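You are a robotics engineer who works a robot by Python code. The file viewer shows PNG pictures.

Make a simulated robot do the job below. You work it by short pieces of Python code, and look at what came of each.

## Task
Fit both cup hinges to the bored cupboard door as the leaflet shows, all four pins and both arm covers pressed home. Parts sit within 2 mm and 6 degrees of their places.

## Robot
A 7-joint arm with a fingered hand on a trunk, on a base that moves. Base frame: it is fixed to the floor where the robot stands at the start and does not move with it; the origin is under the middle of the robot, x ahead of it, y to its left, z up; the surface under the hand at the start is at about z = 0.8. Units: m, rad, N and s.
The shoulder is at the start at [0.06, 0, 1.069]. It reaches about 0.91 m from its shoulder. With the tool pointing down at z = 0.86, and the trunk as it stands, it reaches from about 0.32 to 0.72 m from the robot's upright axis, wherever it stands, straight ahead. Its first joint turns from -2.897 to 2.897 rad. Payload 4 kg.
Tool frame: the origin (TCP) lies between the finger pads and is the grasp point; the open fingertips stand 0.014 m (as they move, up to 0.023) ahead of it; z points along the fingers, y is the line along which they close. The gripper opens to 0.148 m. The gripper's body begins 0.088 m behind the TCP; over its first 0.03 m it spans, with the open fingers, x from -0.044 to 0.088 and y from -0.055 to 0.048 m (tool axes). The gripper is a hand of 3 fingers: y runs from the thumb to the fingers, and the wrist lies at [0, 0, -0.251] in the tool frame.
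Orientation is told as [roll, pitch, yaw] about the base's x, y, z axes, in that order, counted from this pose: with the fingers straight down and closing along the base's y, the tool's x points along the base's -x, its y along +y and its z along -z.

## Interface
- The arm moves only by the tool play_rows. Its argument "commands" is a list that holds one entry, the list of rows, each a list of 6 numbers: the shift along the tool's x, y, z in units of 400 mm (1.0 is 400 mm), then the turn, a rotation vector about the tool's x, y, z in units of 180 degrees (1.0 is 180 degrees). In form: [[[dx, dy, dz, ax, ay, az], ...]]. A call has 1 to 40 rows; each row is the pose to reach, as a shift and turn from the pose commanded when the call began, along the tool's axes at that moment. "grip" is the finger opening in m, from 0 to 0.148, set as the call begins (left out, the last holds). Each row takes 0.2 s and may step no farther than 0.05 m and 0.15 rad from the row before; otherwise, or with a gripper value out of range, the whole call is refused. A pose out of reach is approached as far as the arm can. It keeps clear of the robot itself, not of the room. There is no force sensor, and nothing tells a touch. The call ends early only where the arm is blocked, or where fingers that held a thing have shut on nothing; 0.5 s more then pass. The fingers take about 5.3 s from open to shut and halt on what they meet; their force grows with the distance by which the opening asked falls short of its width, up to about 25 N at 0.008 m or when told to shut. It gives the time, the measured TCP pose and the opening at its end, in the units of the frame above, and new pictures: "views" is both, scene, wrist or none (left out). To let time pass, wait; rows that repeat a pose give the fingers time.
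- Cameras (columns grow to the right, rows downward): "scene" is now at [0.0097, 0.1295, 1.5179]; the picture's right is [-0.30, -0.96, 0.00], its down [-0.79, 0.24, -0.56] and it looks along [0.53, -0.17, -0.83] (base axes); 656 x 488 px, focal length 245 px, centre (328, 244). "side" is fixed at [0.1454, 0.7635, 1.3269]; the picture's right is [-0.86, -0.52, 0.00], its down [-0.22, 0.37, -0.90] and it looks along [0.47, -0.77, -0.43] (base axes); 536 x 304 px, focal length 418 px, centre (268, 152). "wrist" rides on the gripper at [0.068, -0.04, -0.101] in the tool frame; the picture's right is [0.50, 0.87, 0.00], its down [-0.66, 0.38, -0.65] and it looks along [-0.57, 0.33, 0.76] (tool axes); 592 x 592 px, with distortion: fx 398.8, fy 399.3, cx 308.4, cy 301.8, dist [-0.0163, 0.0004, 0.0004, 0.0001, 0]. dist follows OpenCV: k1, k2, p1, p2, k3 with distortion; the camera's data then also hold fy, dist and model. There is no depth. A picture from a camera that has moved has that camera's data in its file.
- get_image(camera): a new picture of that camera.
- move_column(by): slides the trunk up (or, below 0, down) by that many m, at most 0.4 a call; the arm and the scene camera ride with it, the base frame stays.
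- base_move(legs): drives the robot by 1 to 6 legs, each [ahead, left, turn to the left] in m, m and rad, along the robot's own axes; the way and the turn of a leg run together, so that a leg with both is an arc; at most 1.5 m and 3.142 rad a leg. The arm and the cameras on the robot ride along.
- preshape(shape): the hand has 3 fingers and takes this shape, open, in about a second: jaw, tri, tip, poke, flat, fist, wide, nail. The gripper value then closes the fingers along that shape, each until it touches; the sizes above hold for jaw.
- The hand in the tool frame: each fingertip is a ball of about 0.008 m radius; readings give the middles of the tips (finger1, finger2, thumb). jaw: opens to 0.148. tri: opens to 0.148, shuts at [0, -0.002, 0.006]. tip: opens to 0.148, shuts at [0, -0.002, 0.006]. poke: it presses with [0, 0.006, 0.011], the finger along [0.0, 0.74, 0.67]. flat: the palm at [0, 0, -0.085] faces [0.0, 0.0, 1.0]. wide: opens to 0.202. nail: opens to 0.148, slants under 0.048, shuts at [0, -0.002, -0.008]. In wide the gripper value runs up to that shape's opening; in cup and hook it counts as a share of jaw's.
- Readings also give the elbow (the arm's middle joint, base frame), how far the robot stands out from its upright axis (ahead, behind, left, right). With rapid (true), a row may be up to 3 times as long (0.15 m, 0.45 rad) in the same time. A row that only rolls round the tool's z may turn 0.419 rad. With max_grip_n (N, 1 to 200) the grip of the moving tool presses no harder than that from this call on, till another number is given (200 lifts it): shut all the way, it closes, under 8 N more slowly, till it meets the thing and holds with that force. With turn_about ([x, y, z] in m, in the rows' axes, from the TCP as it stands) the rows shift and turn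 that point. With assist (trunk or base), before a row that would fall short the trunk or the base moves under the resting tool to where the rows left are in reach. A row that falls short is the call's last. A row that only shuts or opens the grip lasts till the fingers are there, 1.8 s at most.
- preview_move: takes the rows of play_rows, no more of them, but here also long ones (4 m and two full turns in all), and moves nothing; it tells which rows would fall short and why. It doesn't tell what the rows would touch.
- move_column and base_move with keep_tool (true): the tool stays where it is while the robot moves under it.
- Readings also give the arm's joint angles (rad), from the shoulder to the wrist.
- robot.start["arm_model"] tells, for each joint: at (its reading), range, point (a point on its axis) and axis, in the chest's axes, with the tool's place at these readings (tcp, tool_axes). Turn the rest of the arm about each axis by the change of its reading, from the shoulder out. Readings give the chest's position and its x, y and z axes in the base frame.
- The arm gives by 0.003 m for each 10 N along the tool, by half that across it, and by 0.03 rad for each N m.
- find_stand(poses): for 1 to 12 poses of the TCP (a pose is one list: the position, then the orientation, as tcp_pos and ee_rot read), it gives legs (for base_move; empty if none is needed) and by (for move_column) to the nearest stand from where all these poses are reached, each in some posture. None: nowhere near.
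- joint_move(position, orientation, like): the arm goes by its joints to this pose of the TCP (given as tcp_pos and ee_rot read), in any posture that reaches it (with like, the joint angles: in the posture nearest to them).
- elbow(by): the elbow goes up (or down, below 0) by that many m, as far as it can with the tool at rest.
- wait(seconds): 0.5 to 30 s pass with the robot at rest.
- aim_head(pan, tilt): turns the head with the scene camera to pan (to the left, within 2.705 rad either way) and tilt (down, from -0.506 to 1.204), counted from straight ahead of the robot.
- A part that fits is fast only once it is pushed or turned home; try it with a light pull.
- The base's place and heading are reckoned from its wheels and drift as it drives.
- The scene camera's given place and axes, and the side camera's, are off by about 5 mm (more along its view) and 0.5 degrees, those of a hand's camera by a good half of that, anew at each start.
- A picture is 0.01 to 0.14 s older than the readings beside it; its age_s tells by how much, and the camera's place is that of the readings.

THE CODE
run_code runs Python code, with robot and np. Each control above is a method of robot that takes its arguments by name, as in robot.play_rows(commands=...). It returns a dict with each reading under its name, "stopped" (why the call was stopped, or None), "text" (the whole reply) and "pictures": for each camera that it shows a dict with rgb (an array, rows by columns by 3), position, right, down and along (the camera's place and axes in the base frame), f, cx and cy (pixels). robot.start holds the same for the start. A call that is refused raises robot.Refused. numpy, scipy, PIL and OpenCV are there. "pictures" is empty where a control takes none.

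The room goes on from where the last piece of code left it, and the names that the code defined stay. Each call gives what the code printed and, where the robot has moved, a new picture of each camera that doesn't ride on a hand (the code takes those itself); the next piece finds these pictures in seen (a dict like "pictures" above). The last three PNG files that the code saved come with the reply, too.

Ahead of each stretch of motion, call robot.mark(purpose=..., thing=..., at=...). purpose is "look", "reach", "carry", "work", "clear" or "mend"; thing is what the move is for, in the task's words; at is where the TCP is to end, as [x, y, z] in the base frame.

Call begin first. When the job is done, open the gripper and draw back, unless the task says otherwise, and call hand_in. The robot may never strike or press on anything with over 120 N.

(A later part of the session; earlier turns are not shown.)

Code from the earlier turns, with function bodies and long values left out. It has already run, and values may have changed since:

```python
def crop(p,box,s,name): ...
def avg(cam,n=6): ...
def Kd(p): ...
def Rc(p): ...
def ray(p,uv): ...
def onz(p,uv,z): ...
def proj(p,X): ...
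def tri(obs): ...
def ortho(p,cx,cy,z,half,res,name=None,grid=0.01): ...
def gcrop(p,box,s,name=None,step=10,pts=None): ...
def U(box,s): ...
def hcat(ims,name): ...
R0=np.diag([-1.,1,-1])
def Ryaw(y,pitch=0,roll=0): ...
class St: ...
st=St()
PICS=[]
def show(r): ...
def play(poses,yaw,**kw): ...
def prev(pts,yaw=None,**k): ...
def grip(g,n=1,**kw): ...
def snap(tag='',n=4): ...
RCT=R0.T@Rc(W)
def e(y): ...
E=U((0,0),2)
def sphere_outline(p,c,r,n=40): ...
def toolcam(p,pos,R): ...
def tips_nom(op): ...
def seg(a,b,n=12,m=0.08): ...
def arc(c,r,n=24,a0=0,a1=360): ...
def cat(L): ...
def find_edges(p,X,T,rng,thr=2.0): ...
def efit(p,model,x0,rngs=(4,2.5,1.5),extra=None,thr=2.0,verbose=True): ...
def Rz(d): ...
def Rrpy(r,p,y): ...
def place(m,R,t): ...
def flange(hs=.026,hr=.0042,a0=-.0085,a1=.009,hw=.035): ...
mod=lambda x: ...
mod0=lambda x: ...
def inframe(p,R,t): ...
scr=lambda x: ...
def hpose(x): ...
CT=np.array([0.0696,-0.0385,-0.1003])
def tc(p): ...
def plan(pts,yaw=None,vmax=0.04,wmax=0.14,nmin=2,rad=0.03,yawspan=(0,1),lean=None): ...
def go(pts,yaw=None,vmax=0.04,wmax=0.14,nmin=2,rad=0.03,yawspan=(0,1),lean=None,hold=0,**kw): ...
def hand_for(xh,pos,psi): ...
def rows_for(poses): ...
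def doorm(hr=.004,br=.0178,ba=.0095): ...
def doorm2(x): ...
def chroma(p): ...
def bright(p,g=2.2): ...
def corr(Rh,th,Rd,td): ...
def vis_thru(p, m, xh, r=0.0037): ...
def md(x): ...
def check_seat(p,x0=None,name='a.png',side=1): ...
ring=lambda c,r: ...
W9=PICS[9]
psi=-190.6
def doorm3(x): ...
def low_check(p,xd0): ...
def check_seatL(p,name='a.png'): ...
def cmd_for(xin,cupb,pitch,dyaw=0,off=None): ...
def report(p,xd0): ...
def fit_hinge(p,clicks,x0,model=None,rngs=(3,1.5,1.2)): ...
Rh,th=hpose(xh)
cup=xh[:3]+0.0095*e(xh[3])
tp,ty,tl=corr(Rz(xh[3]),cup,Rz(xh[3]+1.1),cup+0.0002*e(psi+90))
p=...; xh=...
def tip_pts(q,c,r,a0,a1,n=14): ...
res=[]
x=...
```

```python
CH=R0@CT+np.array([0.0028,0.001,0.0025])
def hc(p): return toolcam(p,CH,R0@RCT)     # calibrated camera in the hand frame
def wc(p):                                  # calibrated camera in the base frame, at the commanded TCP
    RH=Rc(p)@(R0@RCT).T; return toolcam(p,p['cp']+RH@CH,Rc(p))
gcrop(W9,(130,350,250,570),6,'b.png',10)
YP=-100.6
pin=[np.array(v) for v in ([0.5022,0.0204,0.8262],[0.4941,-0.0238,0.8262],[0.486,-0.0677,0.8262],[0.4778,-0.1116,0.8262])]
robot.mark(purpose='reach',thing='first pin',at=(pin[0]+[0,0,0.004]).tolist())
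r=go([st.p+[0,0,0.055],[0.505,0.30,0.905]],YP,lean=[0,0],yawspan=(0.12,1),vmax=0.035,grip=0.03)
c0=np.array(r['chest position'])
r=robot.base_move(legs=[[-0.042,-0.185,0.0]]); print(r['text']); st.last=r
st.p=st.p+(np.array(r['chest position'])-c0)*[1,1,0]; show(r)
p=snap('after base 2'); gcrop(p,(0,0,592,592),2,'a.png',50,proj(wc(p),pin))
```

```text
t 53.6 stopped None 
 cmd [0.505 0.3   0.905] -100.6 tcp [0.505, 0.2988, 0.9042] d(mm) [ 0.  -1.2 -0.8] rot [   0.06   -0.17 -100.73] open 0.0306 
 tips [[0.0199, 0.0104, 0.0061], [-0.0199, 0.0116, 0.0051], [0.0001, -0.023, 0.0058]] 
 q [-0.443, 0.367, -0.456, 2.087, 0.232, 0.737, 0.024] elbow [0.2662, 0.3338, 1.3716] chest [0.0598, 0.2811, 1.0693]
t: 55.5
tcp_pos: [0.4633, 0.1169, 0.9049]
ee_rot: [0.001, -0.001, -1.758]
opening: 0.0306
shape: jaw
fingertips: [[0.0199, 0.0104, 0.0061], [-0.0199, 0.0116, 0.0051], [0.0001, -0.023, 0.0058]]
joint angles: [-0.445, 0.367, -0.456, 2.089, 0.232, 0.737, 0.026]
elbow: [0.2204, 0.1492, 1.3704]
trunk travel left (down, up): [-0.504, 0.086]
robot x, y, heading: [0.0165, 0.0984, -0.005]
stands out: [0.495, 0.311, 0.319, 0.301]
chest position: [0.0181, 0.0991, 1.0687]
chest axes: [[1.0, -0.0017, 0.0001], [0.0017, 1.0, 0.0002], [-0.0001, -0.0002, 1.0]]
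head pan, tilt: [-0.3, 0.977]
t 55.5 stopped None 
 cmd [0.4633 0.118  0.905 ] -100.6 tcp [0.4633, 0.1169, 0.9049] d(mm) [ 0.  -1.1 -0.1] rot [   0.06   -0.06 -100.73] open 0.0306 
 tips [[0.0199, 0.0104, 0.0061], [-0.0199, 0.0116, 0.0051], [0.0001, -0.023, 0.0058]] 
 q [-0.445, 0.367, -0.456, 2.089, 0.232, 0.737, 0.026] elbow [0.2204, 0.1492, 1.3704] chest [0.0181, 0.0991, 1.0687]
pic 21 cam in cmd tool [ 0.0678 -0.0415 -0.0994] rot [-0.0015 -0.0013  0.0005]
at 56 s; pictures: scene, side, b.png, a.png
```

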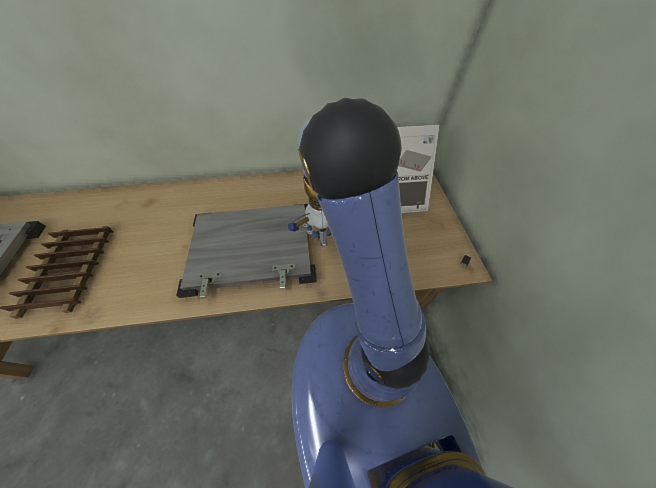

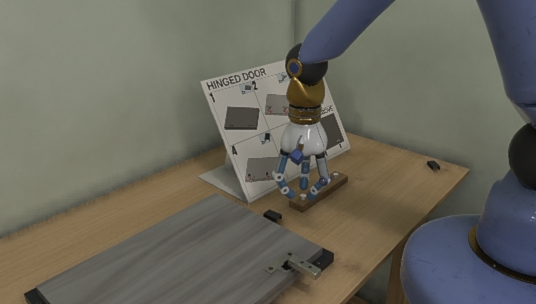

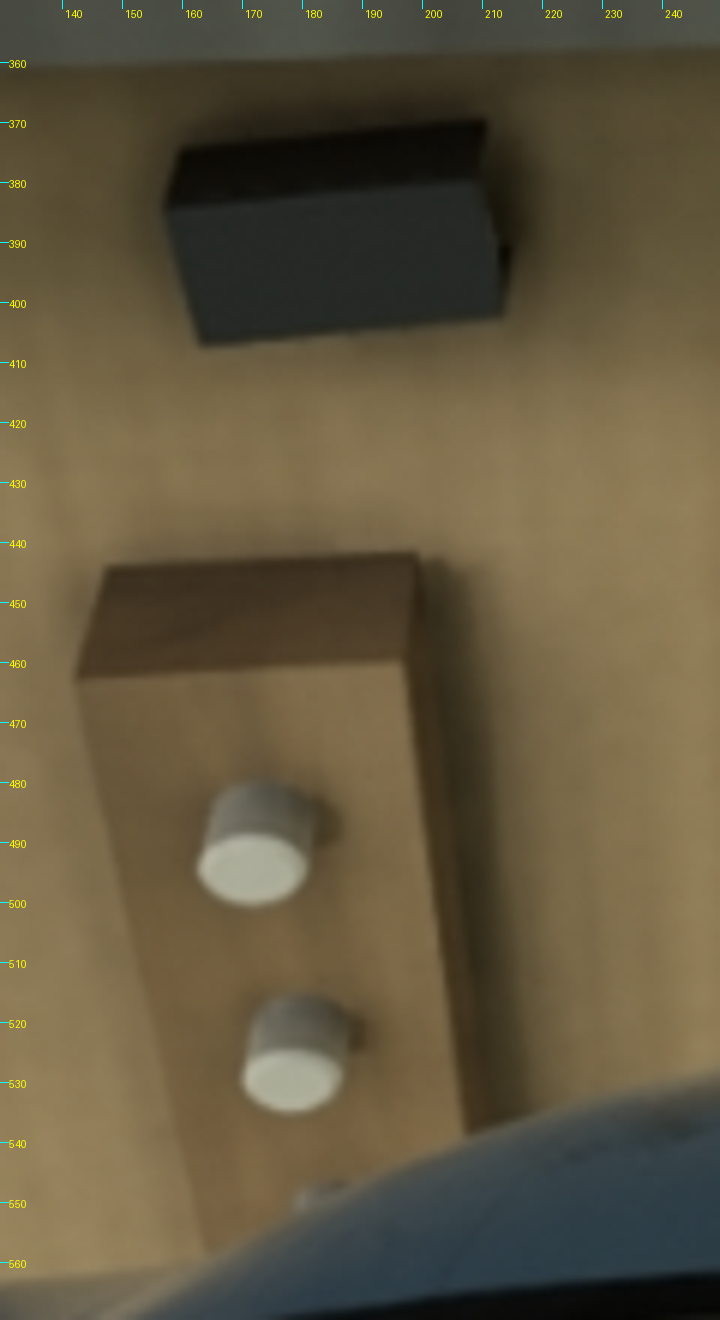

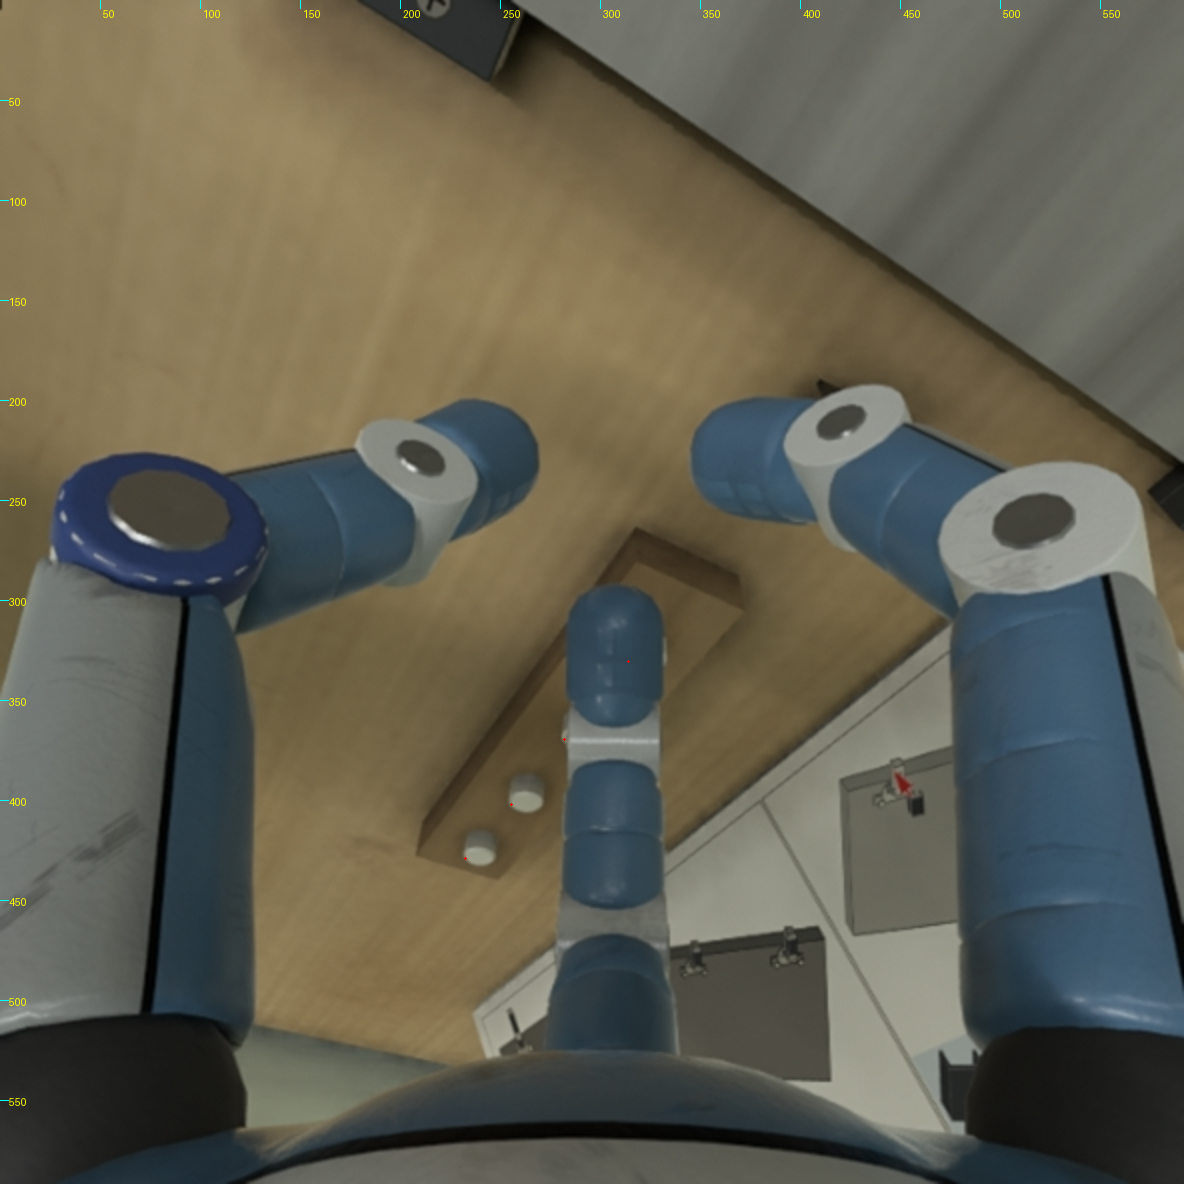

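```python
W21=PICS[21]
a=onz(wc(W21),E(527,800),0.826); b=onz(wc(W21),E(480,855),0.826); print(a-pin[2],b-pin[3])
dp=(a-pin[2]+b-pin[3])/2
pin=[q+dp*[1,1,0] for q in pin]
r=go([pin[0]+[-0.005,0.012,0.05],pin[0]+[0,0,0.028]],vmax=0.025,grip=0.026)
p=snap('pin1 above'); gcrop(p,(100,50,520,470),3,'a.png',20,proj(wc(p),pin))
```

```text
[ 0.0051  0.0044 -0.0002] [ 0.0049  0.0045 -0.0002]
t 57.6 stopped None 
 cmd [0.5072 0.0248 0.8542] -100.6 tcp [0.5061, 0.0244, 0.8542] d(mm) [-1.1 -0.4 -0. ] rot [   0.06   -0.06 -100.73] open 0.027 
 tips [[0.0183, 0.0101, 0.0063], [-0.018, 0.0103, 0.0055], [-0.0004, -0.0208, 0.0063]] 
 q [-0.15, 0.581, -0.398, 1.932, 0.335, 0.693, -0.265] elbow [0.2906, 0.1161, 1.3305] chest [0.0173, 0.0994, 1.0685]
pic 22 cam in cmd tool [ 0.0684 -0.0419 -0.0996] rot [-0.0016 -0.0026  0.0016]
at 58 s; pictures: scene, side, a.png
```

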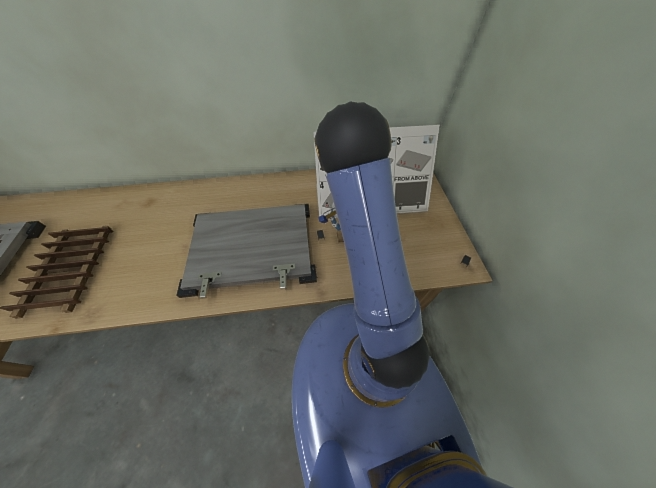

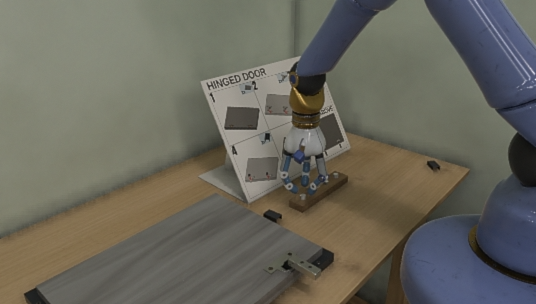

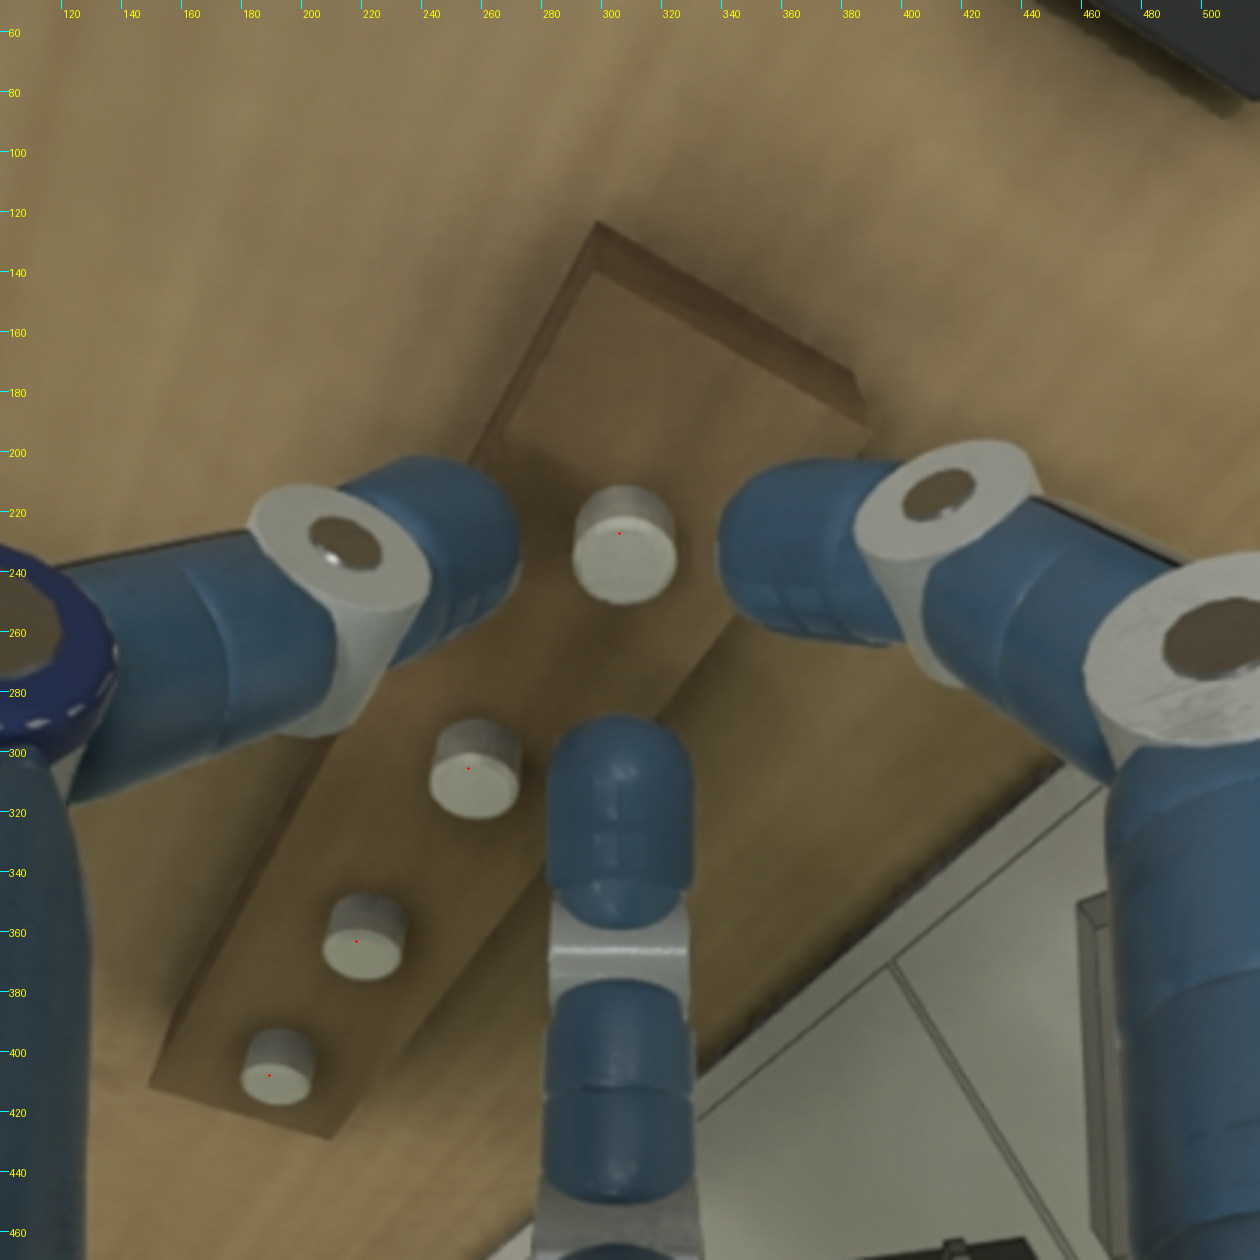

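```python
W22=PICS[22]; q=wc(W22); F=U((100,50),3)
cl=[F(624,560),F(474,785),F(363,951),F(276,1082)]
for z in (0.824,0.826,0.828,0.830):
    X=np.array([onz(q,c,z) for c in cl]); print(z,np.linalg.norm(np.diff(X,axis=0),axis=1)*1000,X[0])
for k,c in ((2,E(527,800)),(3,E(480,855))): print(tri([(q,cl[k]),(wc(W21),c)]))
for a,b in ((F(597,220),E(637,527)),(F(852,372),E(738,575)),(F(870,428),E(745,611)),(F(148,1086),E(416,855))): print('blk',tri([(q,a),(wc(W21),b)]))
def pinm(c,r,h,cam):
    az=np.degrees(np.arctan2(cam[1]-c[1],cam[0]-c[0]))
    return cat([arc(c,r,32),arc(np.array(c)-[0,0,h],r,12,az-55,az+55)])
pts_=[]
for c in cl:
    X=onz(q,c,0.828)
    x,_=efit(q,lambda x:pinm([x[0],x[1],0.828],x[2],x[3],q['position']),[X[0],X[1],.0064,.008],(2.5,1.5,1)); print(x*1000)
    pts_.append(proj(q,pinm([x[0],x[1],0.828],x[2],x[3],q['position'])[0]))
gcrop(W22,(160,190,360,430),5,'a.png',20,np.vstack(pts_))
```

```text
0.824 [45.2343 44.4978 45.1629] [0.5094 0.0202 0.824 ]
0.826 [44.5529 43.8275 44.4826] [0.509  0.0214 0.826 ]
0.828 [43.8715 43.1572 43.8023] [0.5086 0.0225 0.828 ]
0.83 [43.1901 42.4869 43.1219] [0.5082 0.0237 0.83  ]
(array([ 0.4933, -0.0746,  0.8183]), [0.34, 0.34])
(array([ 0.4845, -0.1197,  0.8189]), [0.45, 0.45])
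blk (array([0.495 , 0.0502, 0.7952]), [0.2, 0.2])
blk (array([0.535 , 0.0425, 0.7947]), [0.45, 0.45])
blk (array([0.5343, 0.0434, 0.8144]), [0.18, 0.18])
blk (array([ 0.4591, -0.1416,  0.8116]), [0.59, 0.59])
  fit n 44 / 44 med|r| 0.098 extra []
[508.6627  22.3799   6.3865   7.6775]
  fit n 44 / 44 med|r| 0.061 extra []
[500.5044 -20.8495   6.411    7.623 ]
  fit n 44 / 44 med|r| 0.085 extra []
[492.3151 -63.878    6.419    7.6851]
  fit n 44 / 44 med|r| 0.089 extra []
[ 484.1901 -106.7432    6.4381    7.7882]
at 58 s; pictures: a.png
```

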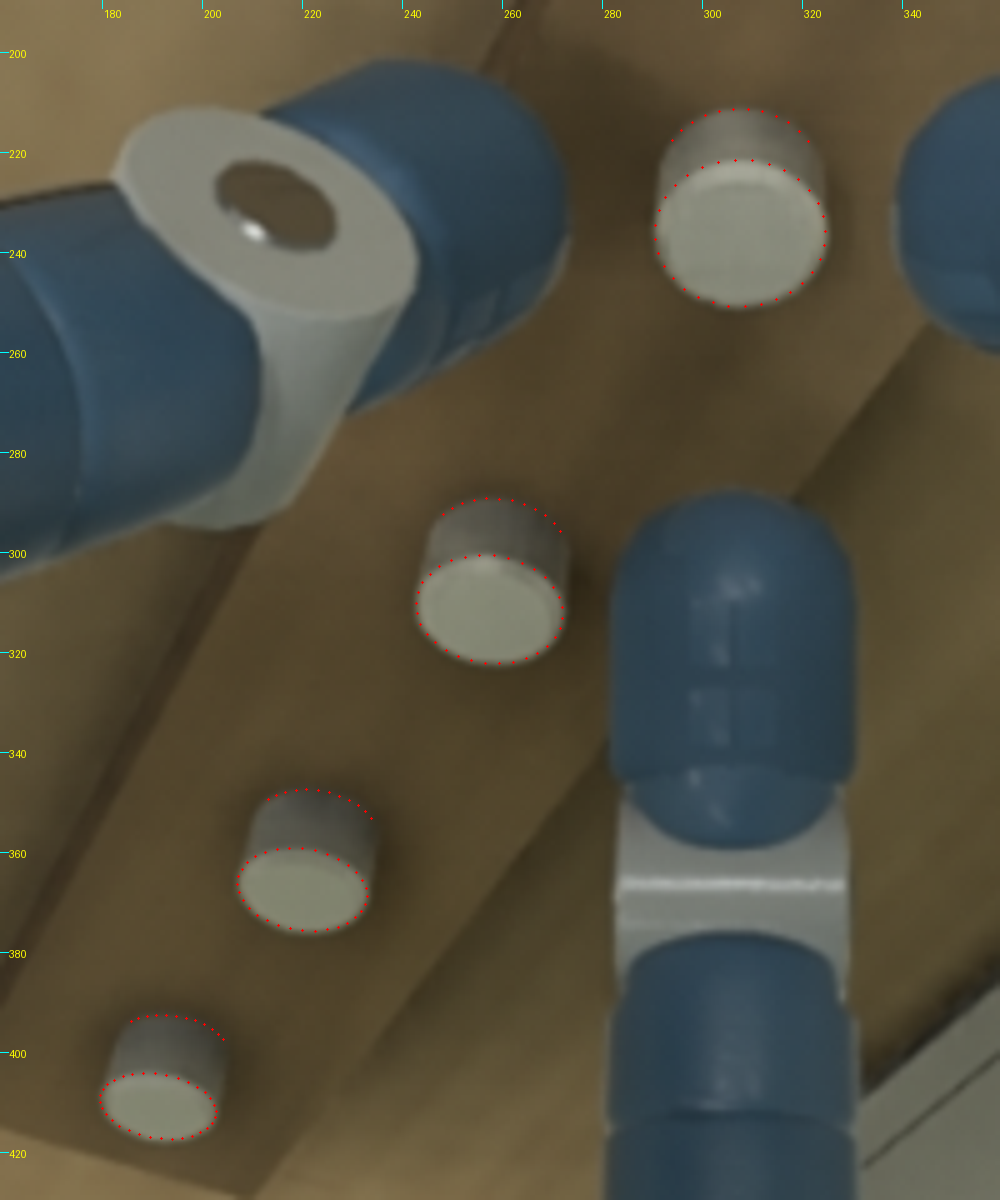

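```python
zt=0.8246
cam=q['position']; s=(cam[2]-zt)/(cam[2]-0.828)
pin=[cam+(np.array([x,y,828])/1000-cam)*s for x,y in ((508.6627,22.3799),(500.5044,-20.8495),(492.3151,-63.878),(484.1901,-106.7432))]
print(np.array(pin)); pc=np.mean(pin,0)
for zb in (0.813,0.815,0.817):
    X=np.array([onz(q,c,zb) for c in (F(594,270),F(870,428),F(148,1086),F(331,1140))]); print(zb,(X.mean(0)-pc)*1000,np.linalg.norm(X[0]-X[1]),np.linalg.norm(X[0]-X[2]))
    for ztab in (0.798,0.80): print('   ',ztab,(onz(q,F(597,220),ztab)-X[0])*1000,(onz(q,F(852,372),ztab)-X[1])*1000)
hcat([ortho(inframe(q,Rz(-10.6),pc),0,0,-0.008,0.1,0.00025,grid=.01),ortho(inframe(q,Rz(-10.6),pc),0,0,-0.010,0.1,0.00025,grid=.01)],'a.png')
crop(avg('side'),(265,150,355,220),12,'b.png')
```

```text
[[ 0.5093  0.0204  0.8246]
 [ 0.501  -0.024   0.8246]
 [ 0.4926 -0.0681  0.8246]
 [ 0.4842 -0.1121  0.8246]]
0.813 [  0.4158  -2.9246 -11.6   ] 0.04046180631625644 0.1937906330963065
    0.798 [ -0.2893   1.082  -15.    ] [ -0.6368   0.8961 -15.    ]
    0.8 [ -0.4439   1.6686 -13.    ] [ -1.2886   1.5758 -13.    ]
0.815 [ 0.2134 -0.8849 -9.6   ] 0.03989892702561565 0.1910947392640467
    0.798 [ -0.1144   0.4192 -17.    ] [  0.092    0.1331 -17.    ]
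    0.8 [ -0.2691   1.0057 -15.    ] [ -0.5599   0.8128 -15.    ]
0.817 [ 0.011   1.1549 -7.6   ] 0.03933604773497476 0.18839884543178687
    0.798 [  0.0604  -0.2436 -19.    ] [  0.8207  -0.6299 -19.    ]
    0.8 [ -0.0942   0.3429 -17.    ] [  0.1688   0.0498 -17.    ]
at 58 s; pictures: a.png, b.png
```

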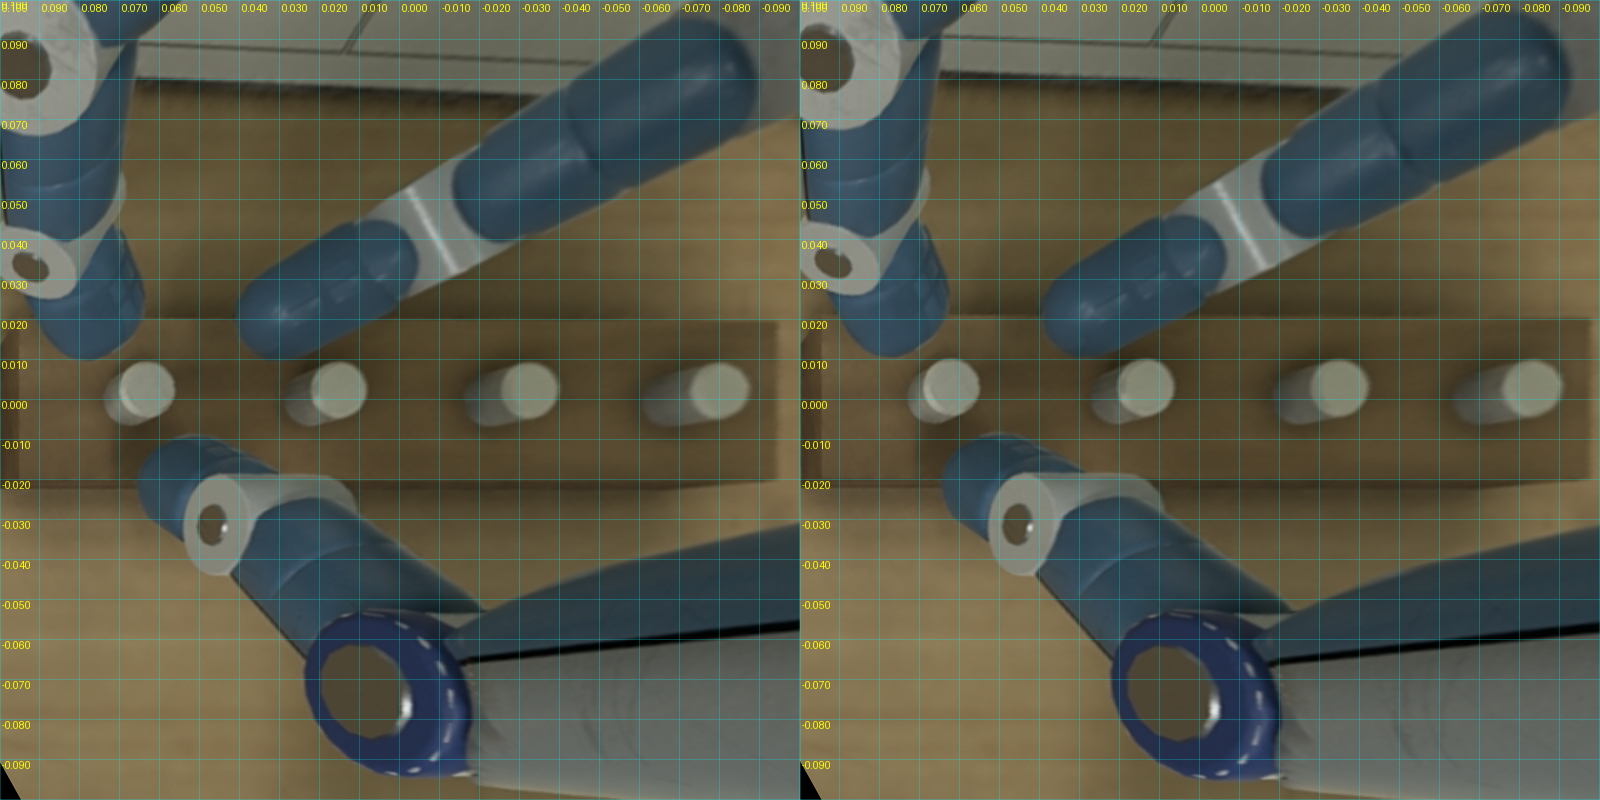

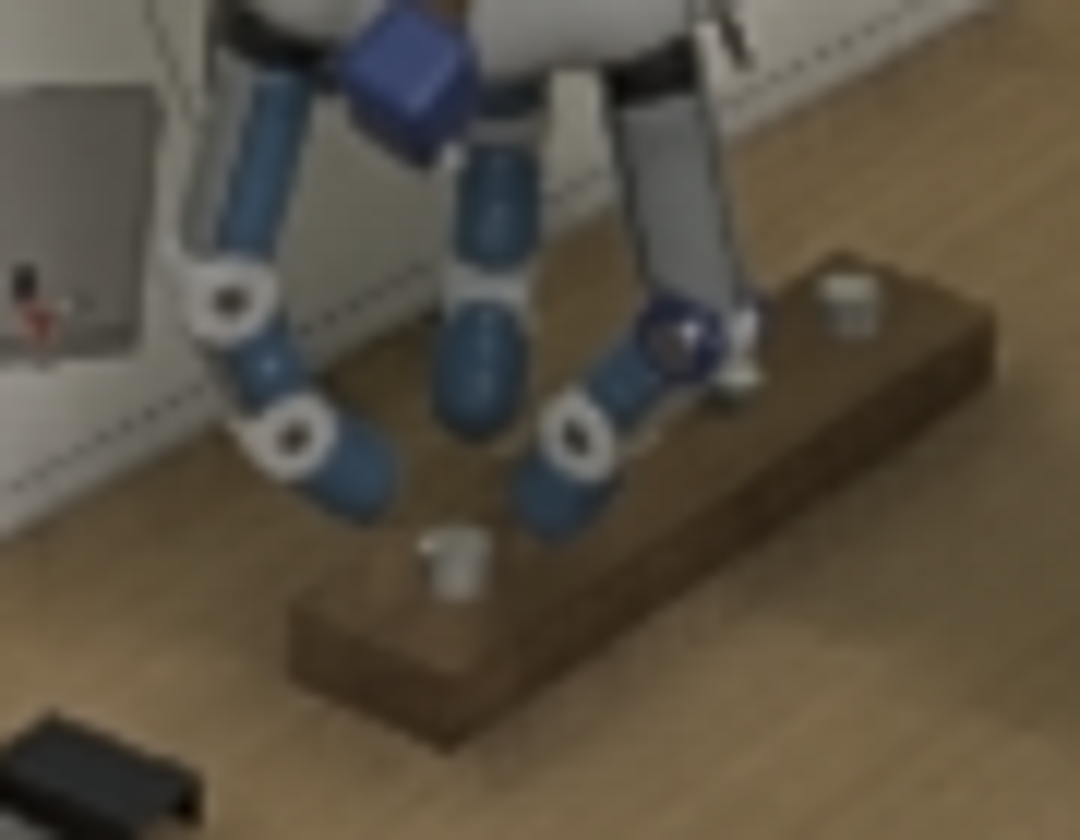

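```python
PR,PH=.00657,.0079
def pin_in_hand(p,x0,name=None,free=False):
    q=hc(p); mod=lambda x:pinm(x[:3],PR,PH,q['position'])
    x,_=efit(q,mod,x0,(5,2.5,1.2)); print('pin top in hand (mm)',x*1000)
    if name: gcrop(p,(220,170,400,350),6,name,20,proj(q,mod(x)[0]))
    return x
tp=np.array([pin[0][0],pin[0][1],0.8300])
r=go([tp+[0,0,0.014],tp],vmax=0.008,grip=0.02)
p=snap('pin1 pre'); x=pin_in_hand(p,[0,0,-.0054],'a.png')
print(onz(hc(p),proj(hc(p),x)[0],-0.0054)*1000)
```

```text
t 58.8 stopped None 
 cmd [0.5093 0.0204 0.83  ] -100.6 tcp [0.5096, 0.0193, 0.8337] d(mm) [ 0.3 -1.1  3.7] rot [   0.11   -0.06 -100.73] open 0.0211 
 tips [[0.0153, 0.0094, 0.0048], [-0.015, 0.0089, 0.0046], [-0.0004, -0.017, 0.0048]] 
 q [-0.117, 0.635, -0.372, 1.92, 0.36, 0.651, -0.293] elbow [0.3047, 0.1108, 1.321] chest [0.017, 0.0996, 1.0687]
pic 23 cam in cmd tool [ 0.0666 -0.0418 -0.1039] rot [-0.0037 -0.0019  0.0011]
  fit n 22 / 44 med|r| 0.528 extra []
pin top in hand (mm) [-5.7918 -3.3773  4.1447]
[ 0.1106 -0.076  -5.4   ]
at 59 s; pictures: scene, side, a.png
```

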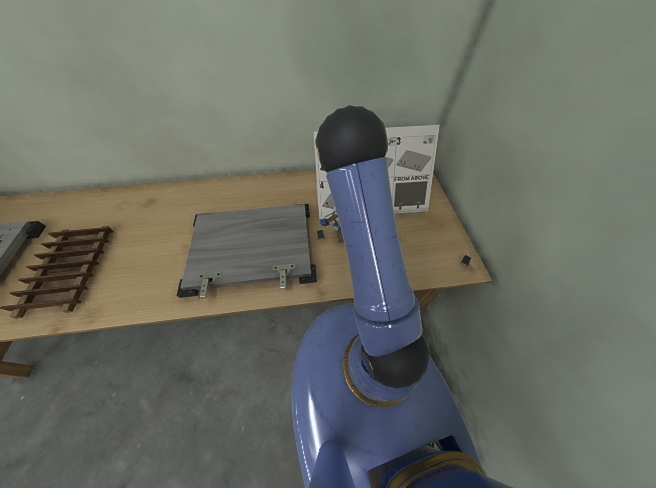

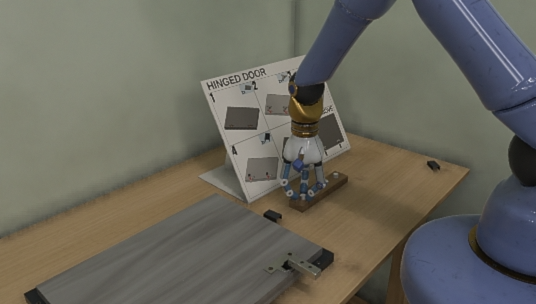

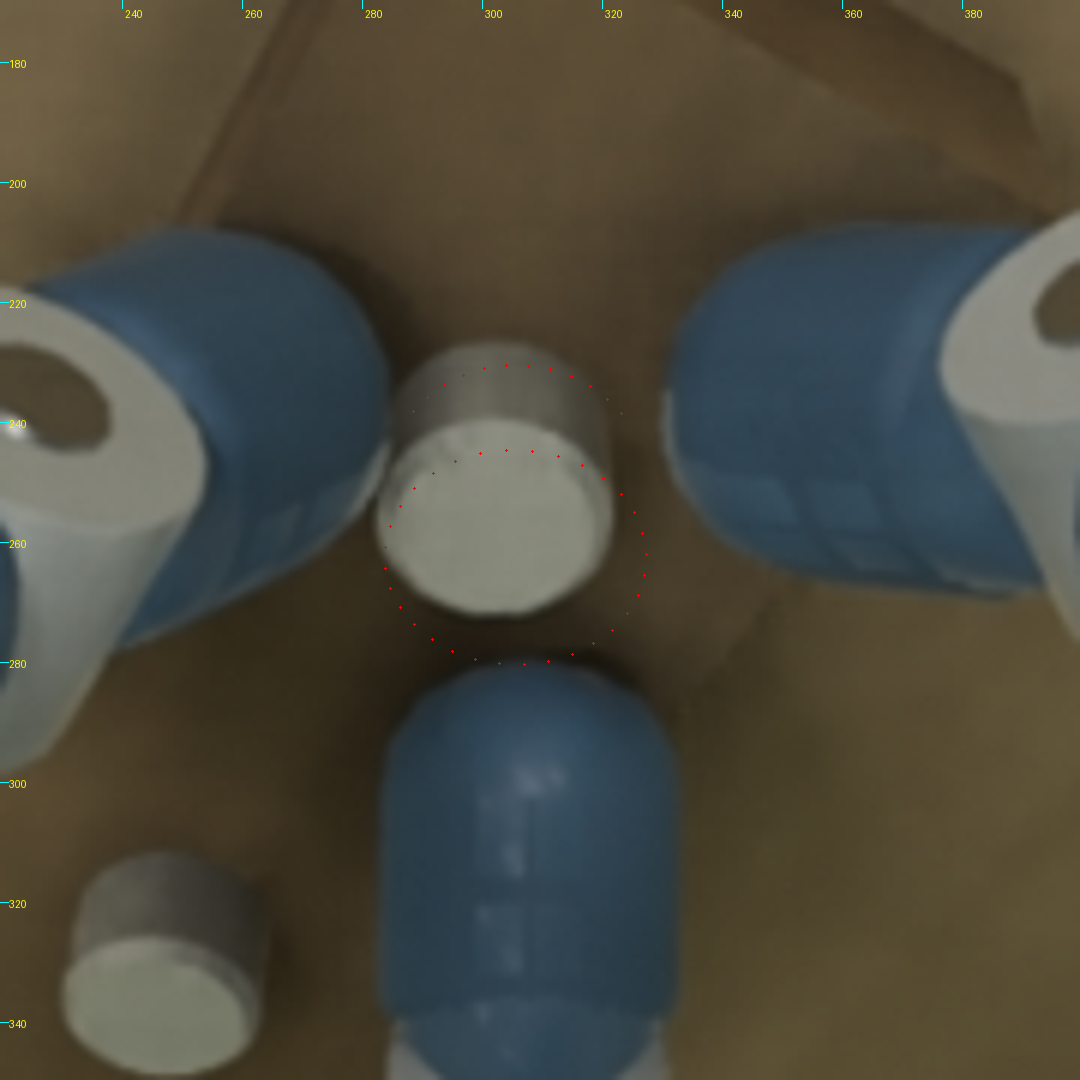

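```python
W23=PICS[23]; q=hc(W23); G=U((220,170),6)
def fit_pin(q,c,z,rngs=(3,1.5,1)):
    X=onz(q,c,z); x,_=efit(q,lambda x:pinm([x[0],x[1],z],x[2],x[3],q['position']),[X[0],X[1],.00657,.0079],rngs,verbose=False); return x
for z in (-0.007,-0.009):
    a=fit_pin(q,G(494,517),z); b=fit_pin(q,G(157,1005),z); print(z,a*1000,b*1000,np.linalg.norm(a[:2]-b[:2])*1000)
gcrop(W23,(100,50,520,470),3,'a.png',20)
crop(avg('side'),(265,150,355,220),12,'b.png')
```

```text
-0.007 [-0.7611 -1.9525  6.4718  7.9982] [43.85   -2.0224  6.4781  8.0695] 44.61112436857753
-0.009 [ 0.4396 -1.3084  6.5901  8.1362] [45.8729 -1.3693  6.5973  8.2123] 45.43333625170735
at 59 s; pictures: a.png, b.png
```

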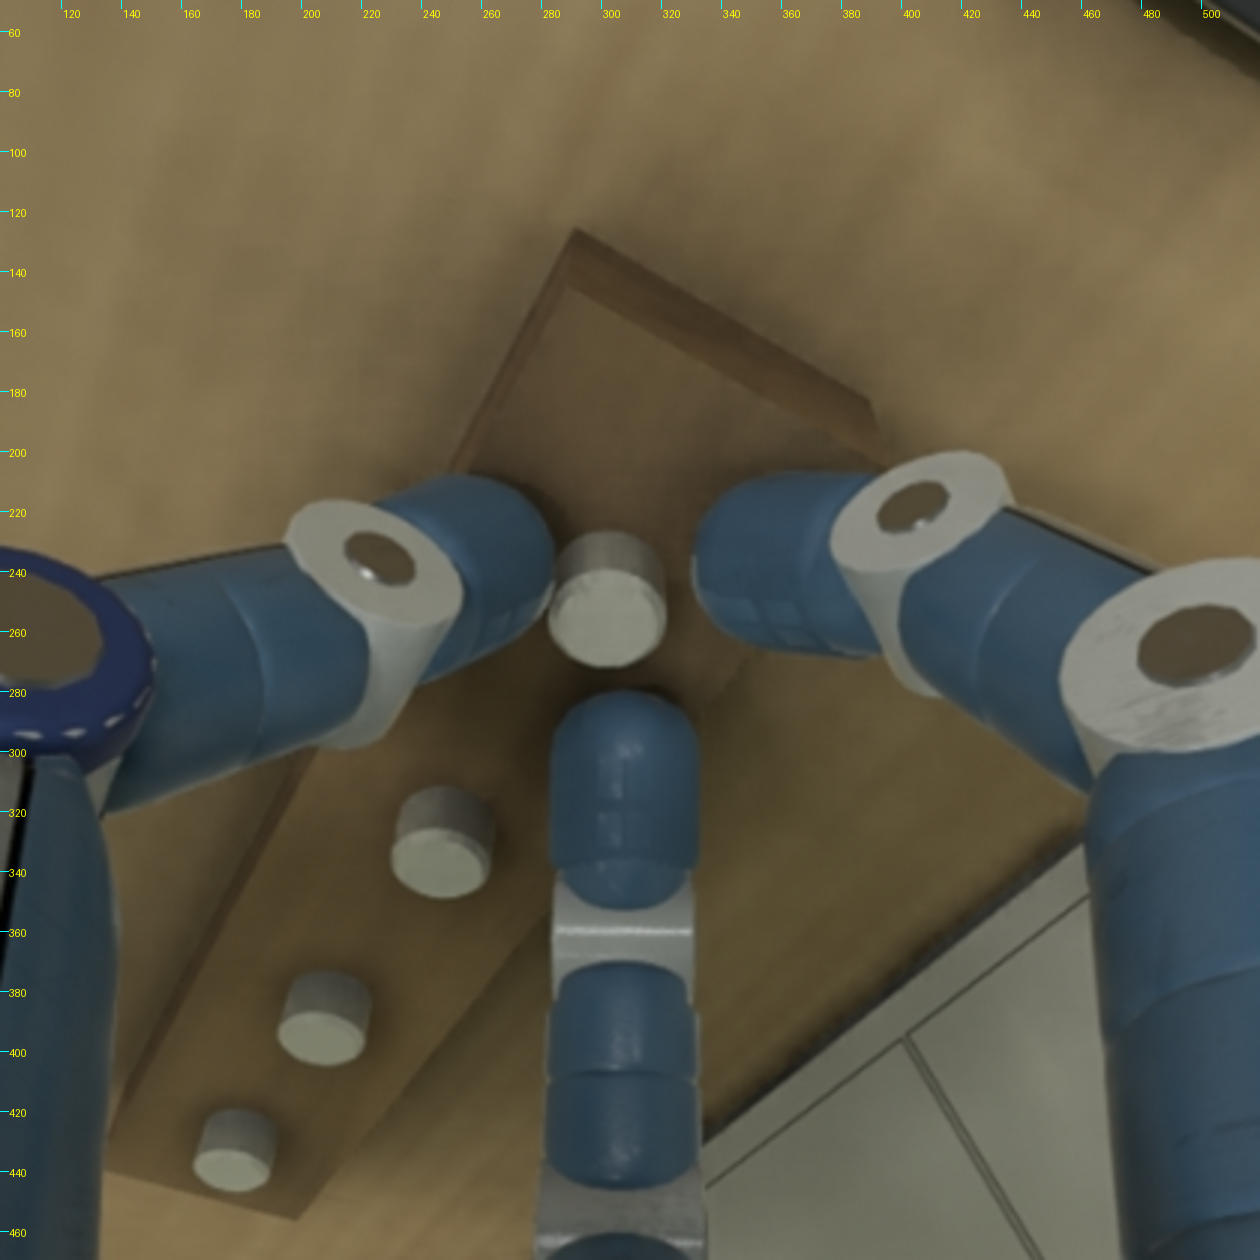

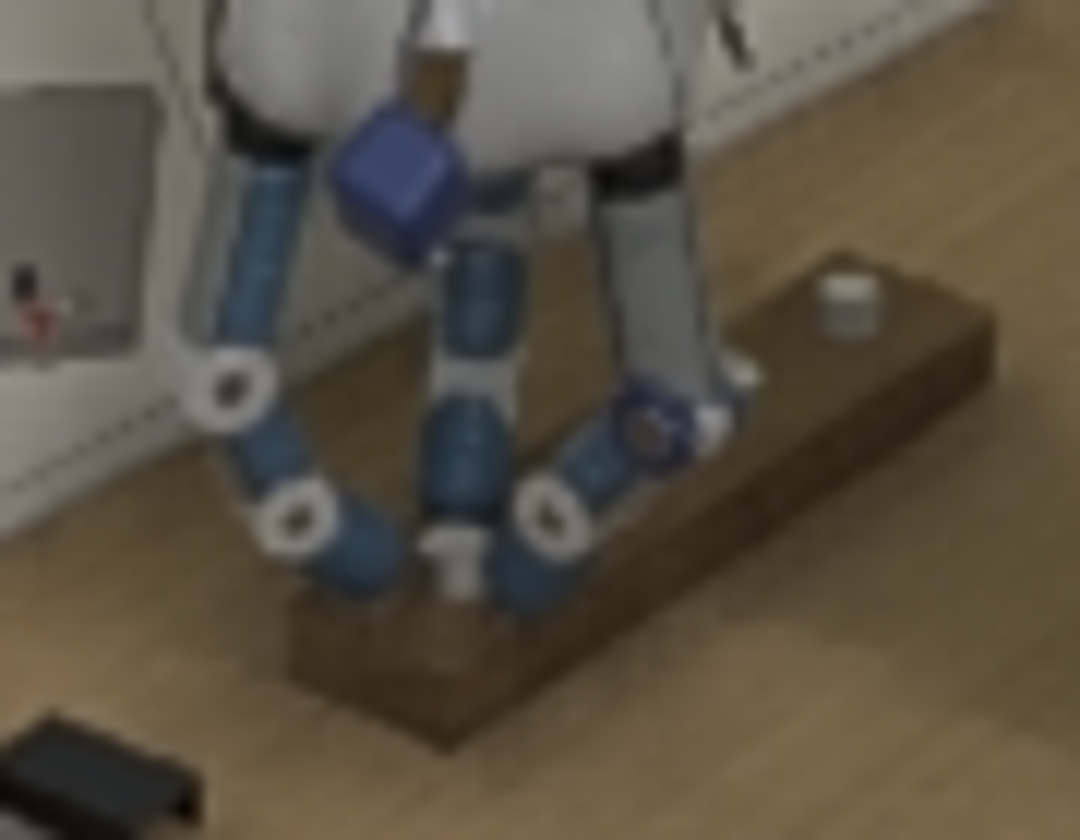

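```python
tp=st.p+Rz(YP)@[-0.0002,-0.0016,0]; tp[2]=0.8335
r=go([tp],vmax=0.004)
r=grip(0.0,max_grip_n=8)
p=snap('pin1 gripped'); gcrop(p,(200,150,420,370),5,'a.png',20)
crop(avg('side'),(265,150,355,220),12,'b.png')
```

```text
t 59.5 stopped None 
 cmd [0.5078 0.0209 0.8335] -100.6 tcp [0.5067, 0.0195, 0.8344] d(mm) [-1.1 -1.4  0.9] rot [   0.06   -0.17 -100.73] open 0.0194 
 tips [[0.0162, 0.0093, 0.0055], [-0.0159, 0.0085, 0.0062], [0.0003, -0.018, 0.0061]] 
 q [-0.119, 0.627, -0.374, 1.93, 0.358, 0.649, -0.291] elbow [0.3022, 0.1124, 1.3205] chest [0.0172, 0.0995, 1.0685]
t 60.8 stopped None 
 cmd [0.5078 0.0209 0.8335] -100.6 tcp [0.5069, 0.0196, 0.8346] d(mm) [-0.9 -1.3  1.1] rot [   0.06   -0.17 -100.73] open 0.009 
 tips [[0.0112, 0.0069, 0.006], [-0.0102, 0.0059, 0.0057], [0.0002, -0.0111, 0.0048]] 
 q [-0.119, 0.627, -0.374, 1.929, 0.358, 0.649, -0.291] elbow [0.3022, 0.1124, 1.3205] chest [0.0173, 0.0994, 1.0685]
pic 24 cam in cmd tool [ 0.0669 -0.0412 -0.102 ] rot [-0.0005 -0.0037  0.0021]
at 61 s; pictures: scene, side, a.png, b.png
```

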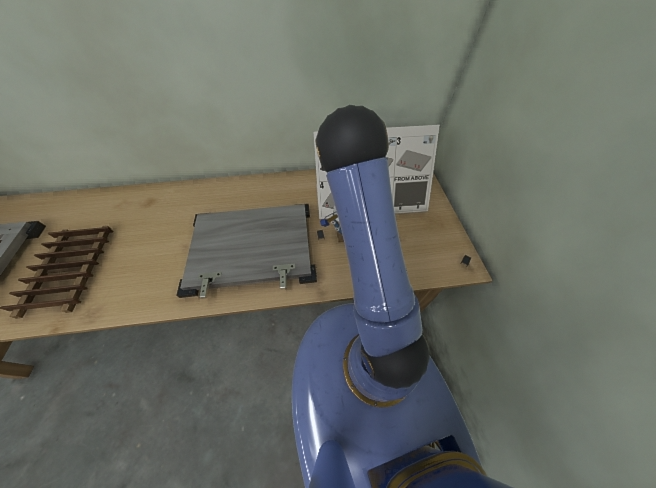

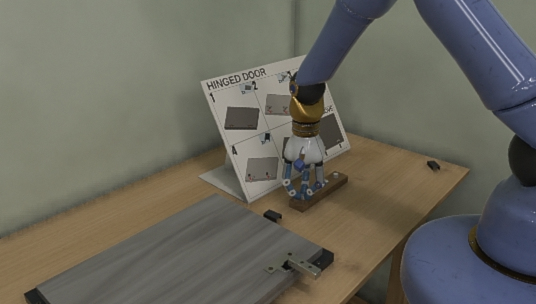

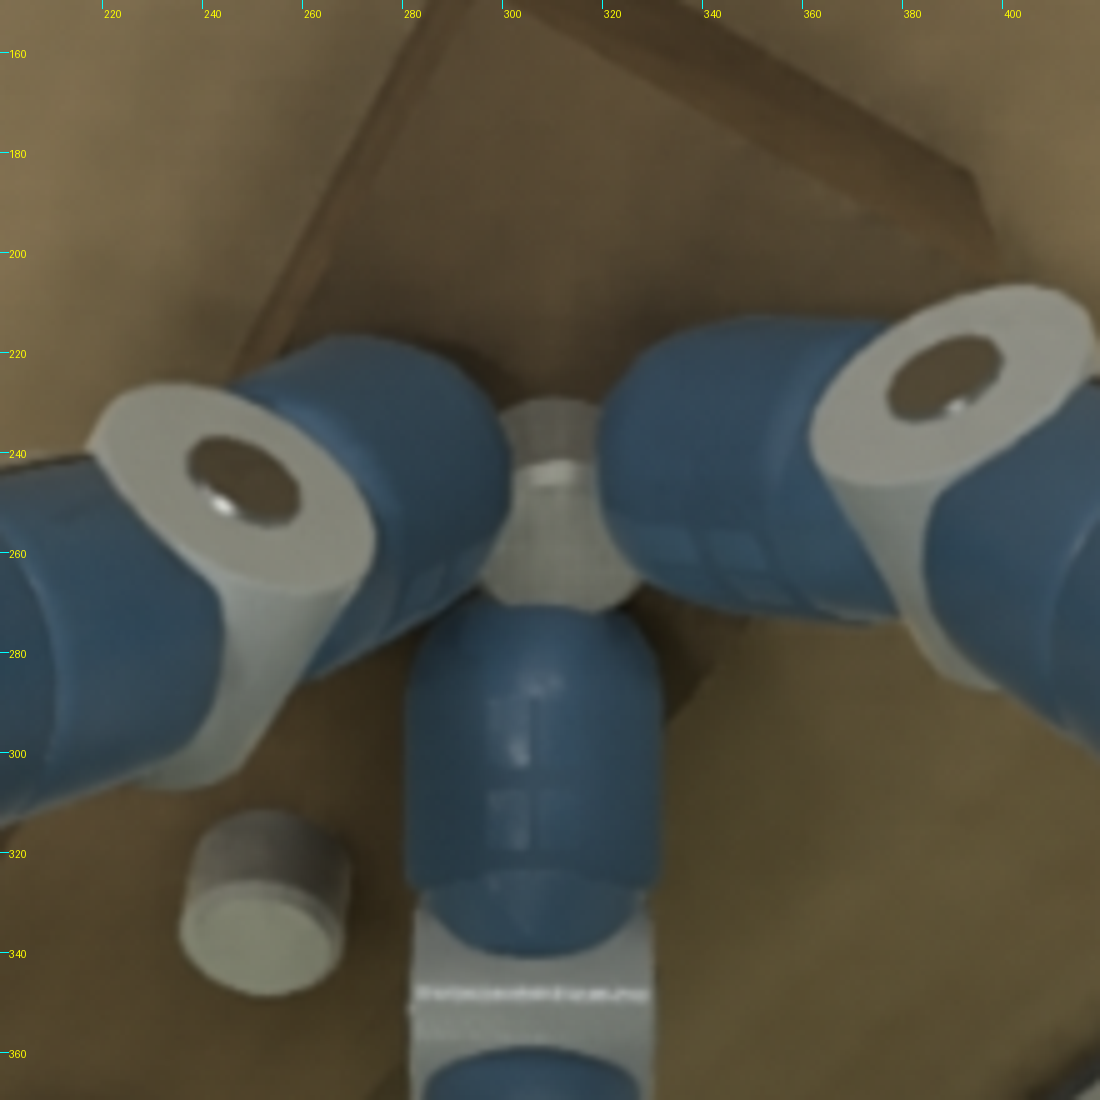

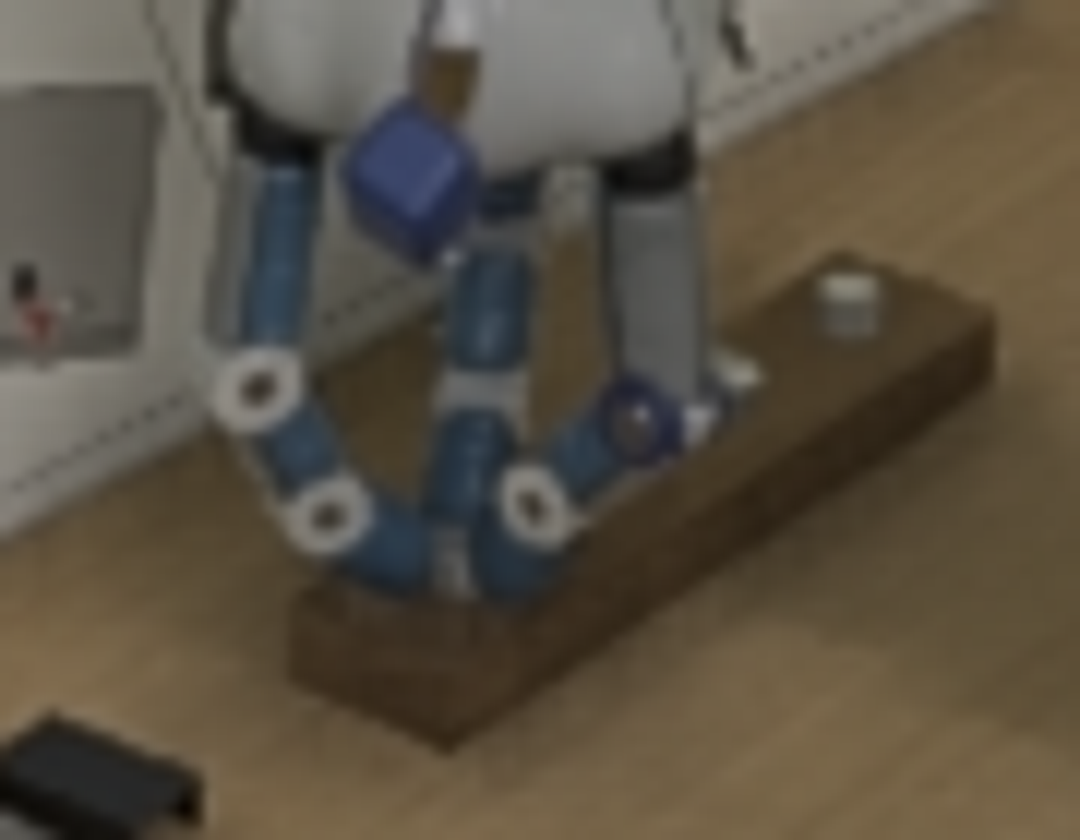

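```python
robot.mark(purpose='carry',thing='first pin',at=[0.428,0.230,0.853])
r=go([st.p+[0,0,0.009]],vmax=0.004)
p=snap('pin1 half'); gcrop(p,(200,150,420,370),5,'a.png',20)
crop(avg('side'),(265,150,355,220),12,'b.png')
```

```text
t 61.8 stopped None 
 cmd [0.5078 0.0209 0.8425] -100.6 tcp [0.5076, 0.0195, 0.8429] d(mm) [-0.2 -1.4  0.4] rot [   0.06   -0.06 -100.73] open 0.009 
 tips [[0.0103, 0.0068, 0.0062], [-0.0102, 0.0059, 0.0057], [0.0002, -0.0111, 0.0048]] 
 q [-0.126, 0.609, -0.38, 1.927, 0.347, 0.668, -0.283] elbow [0.2976, 0.1115, 1.3232] chest [0.0172, 0.0994, 1.0685]
pic 25 cam in cmd tool [ 0.0669 -0.0416 -0.1009] rot [ 0.0004 -0.0022  0.0013]
at 62 s; pictures: scene, side, a.png, b.png
```

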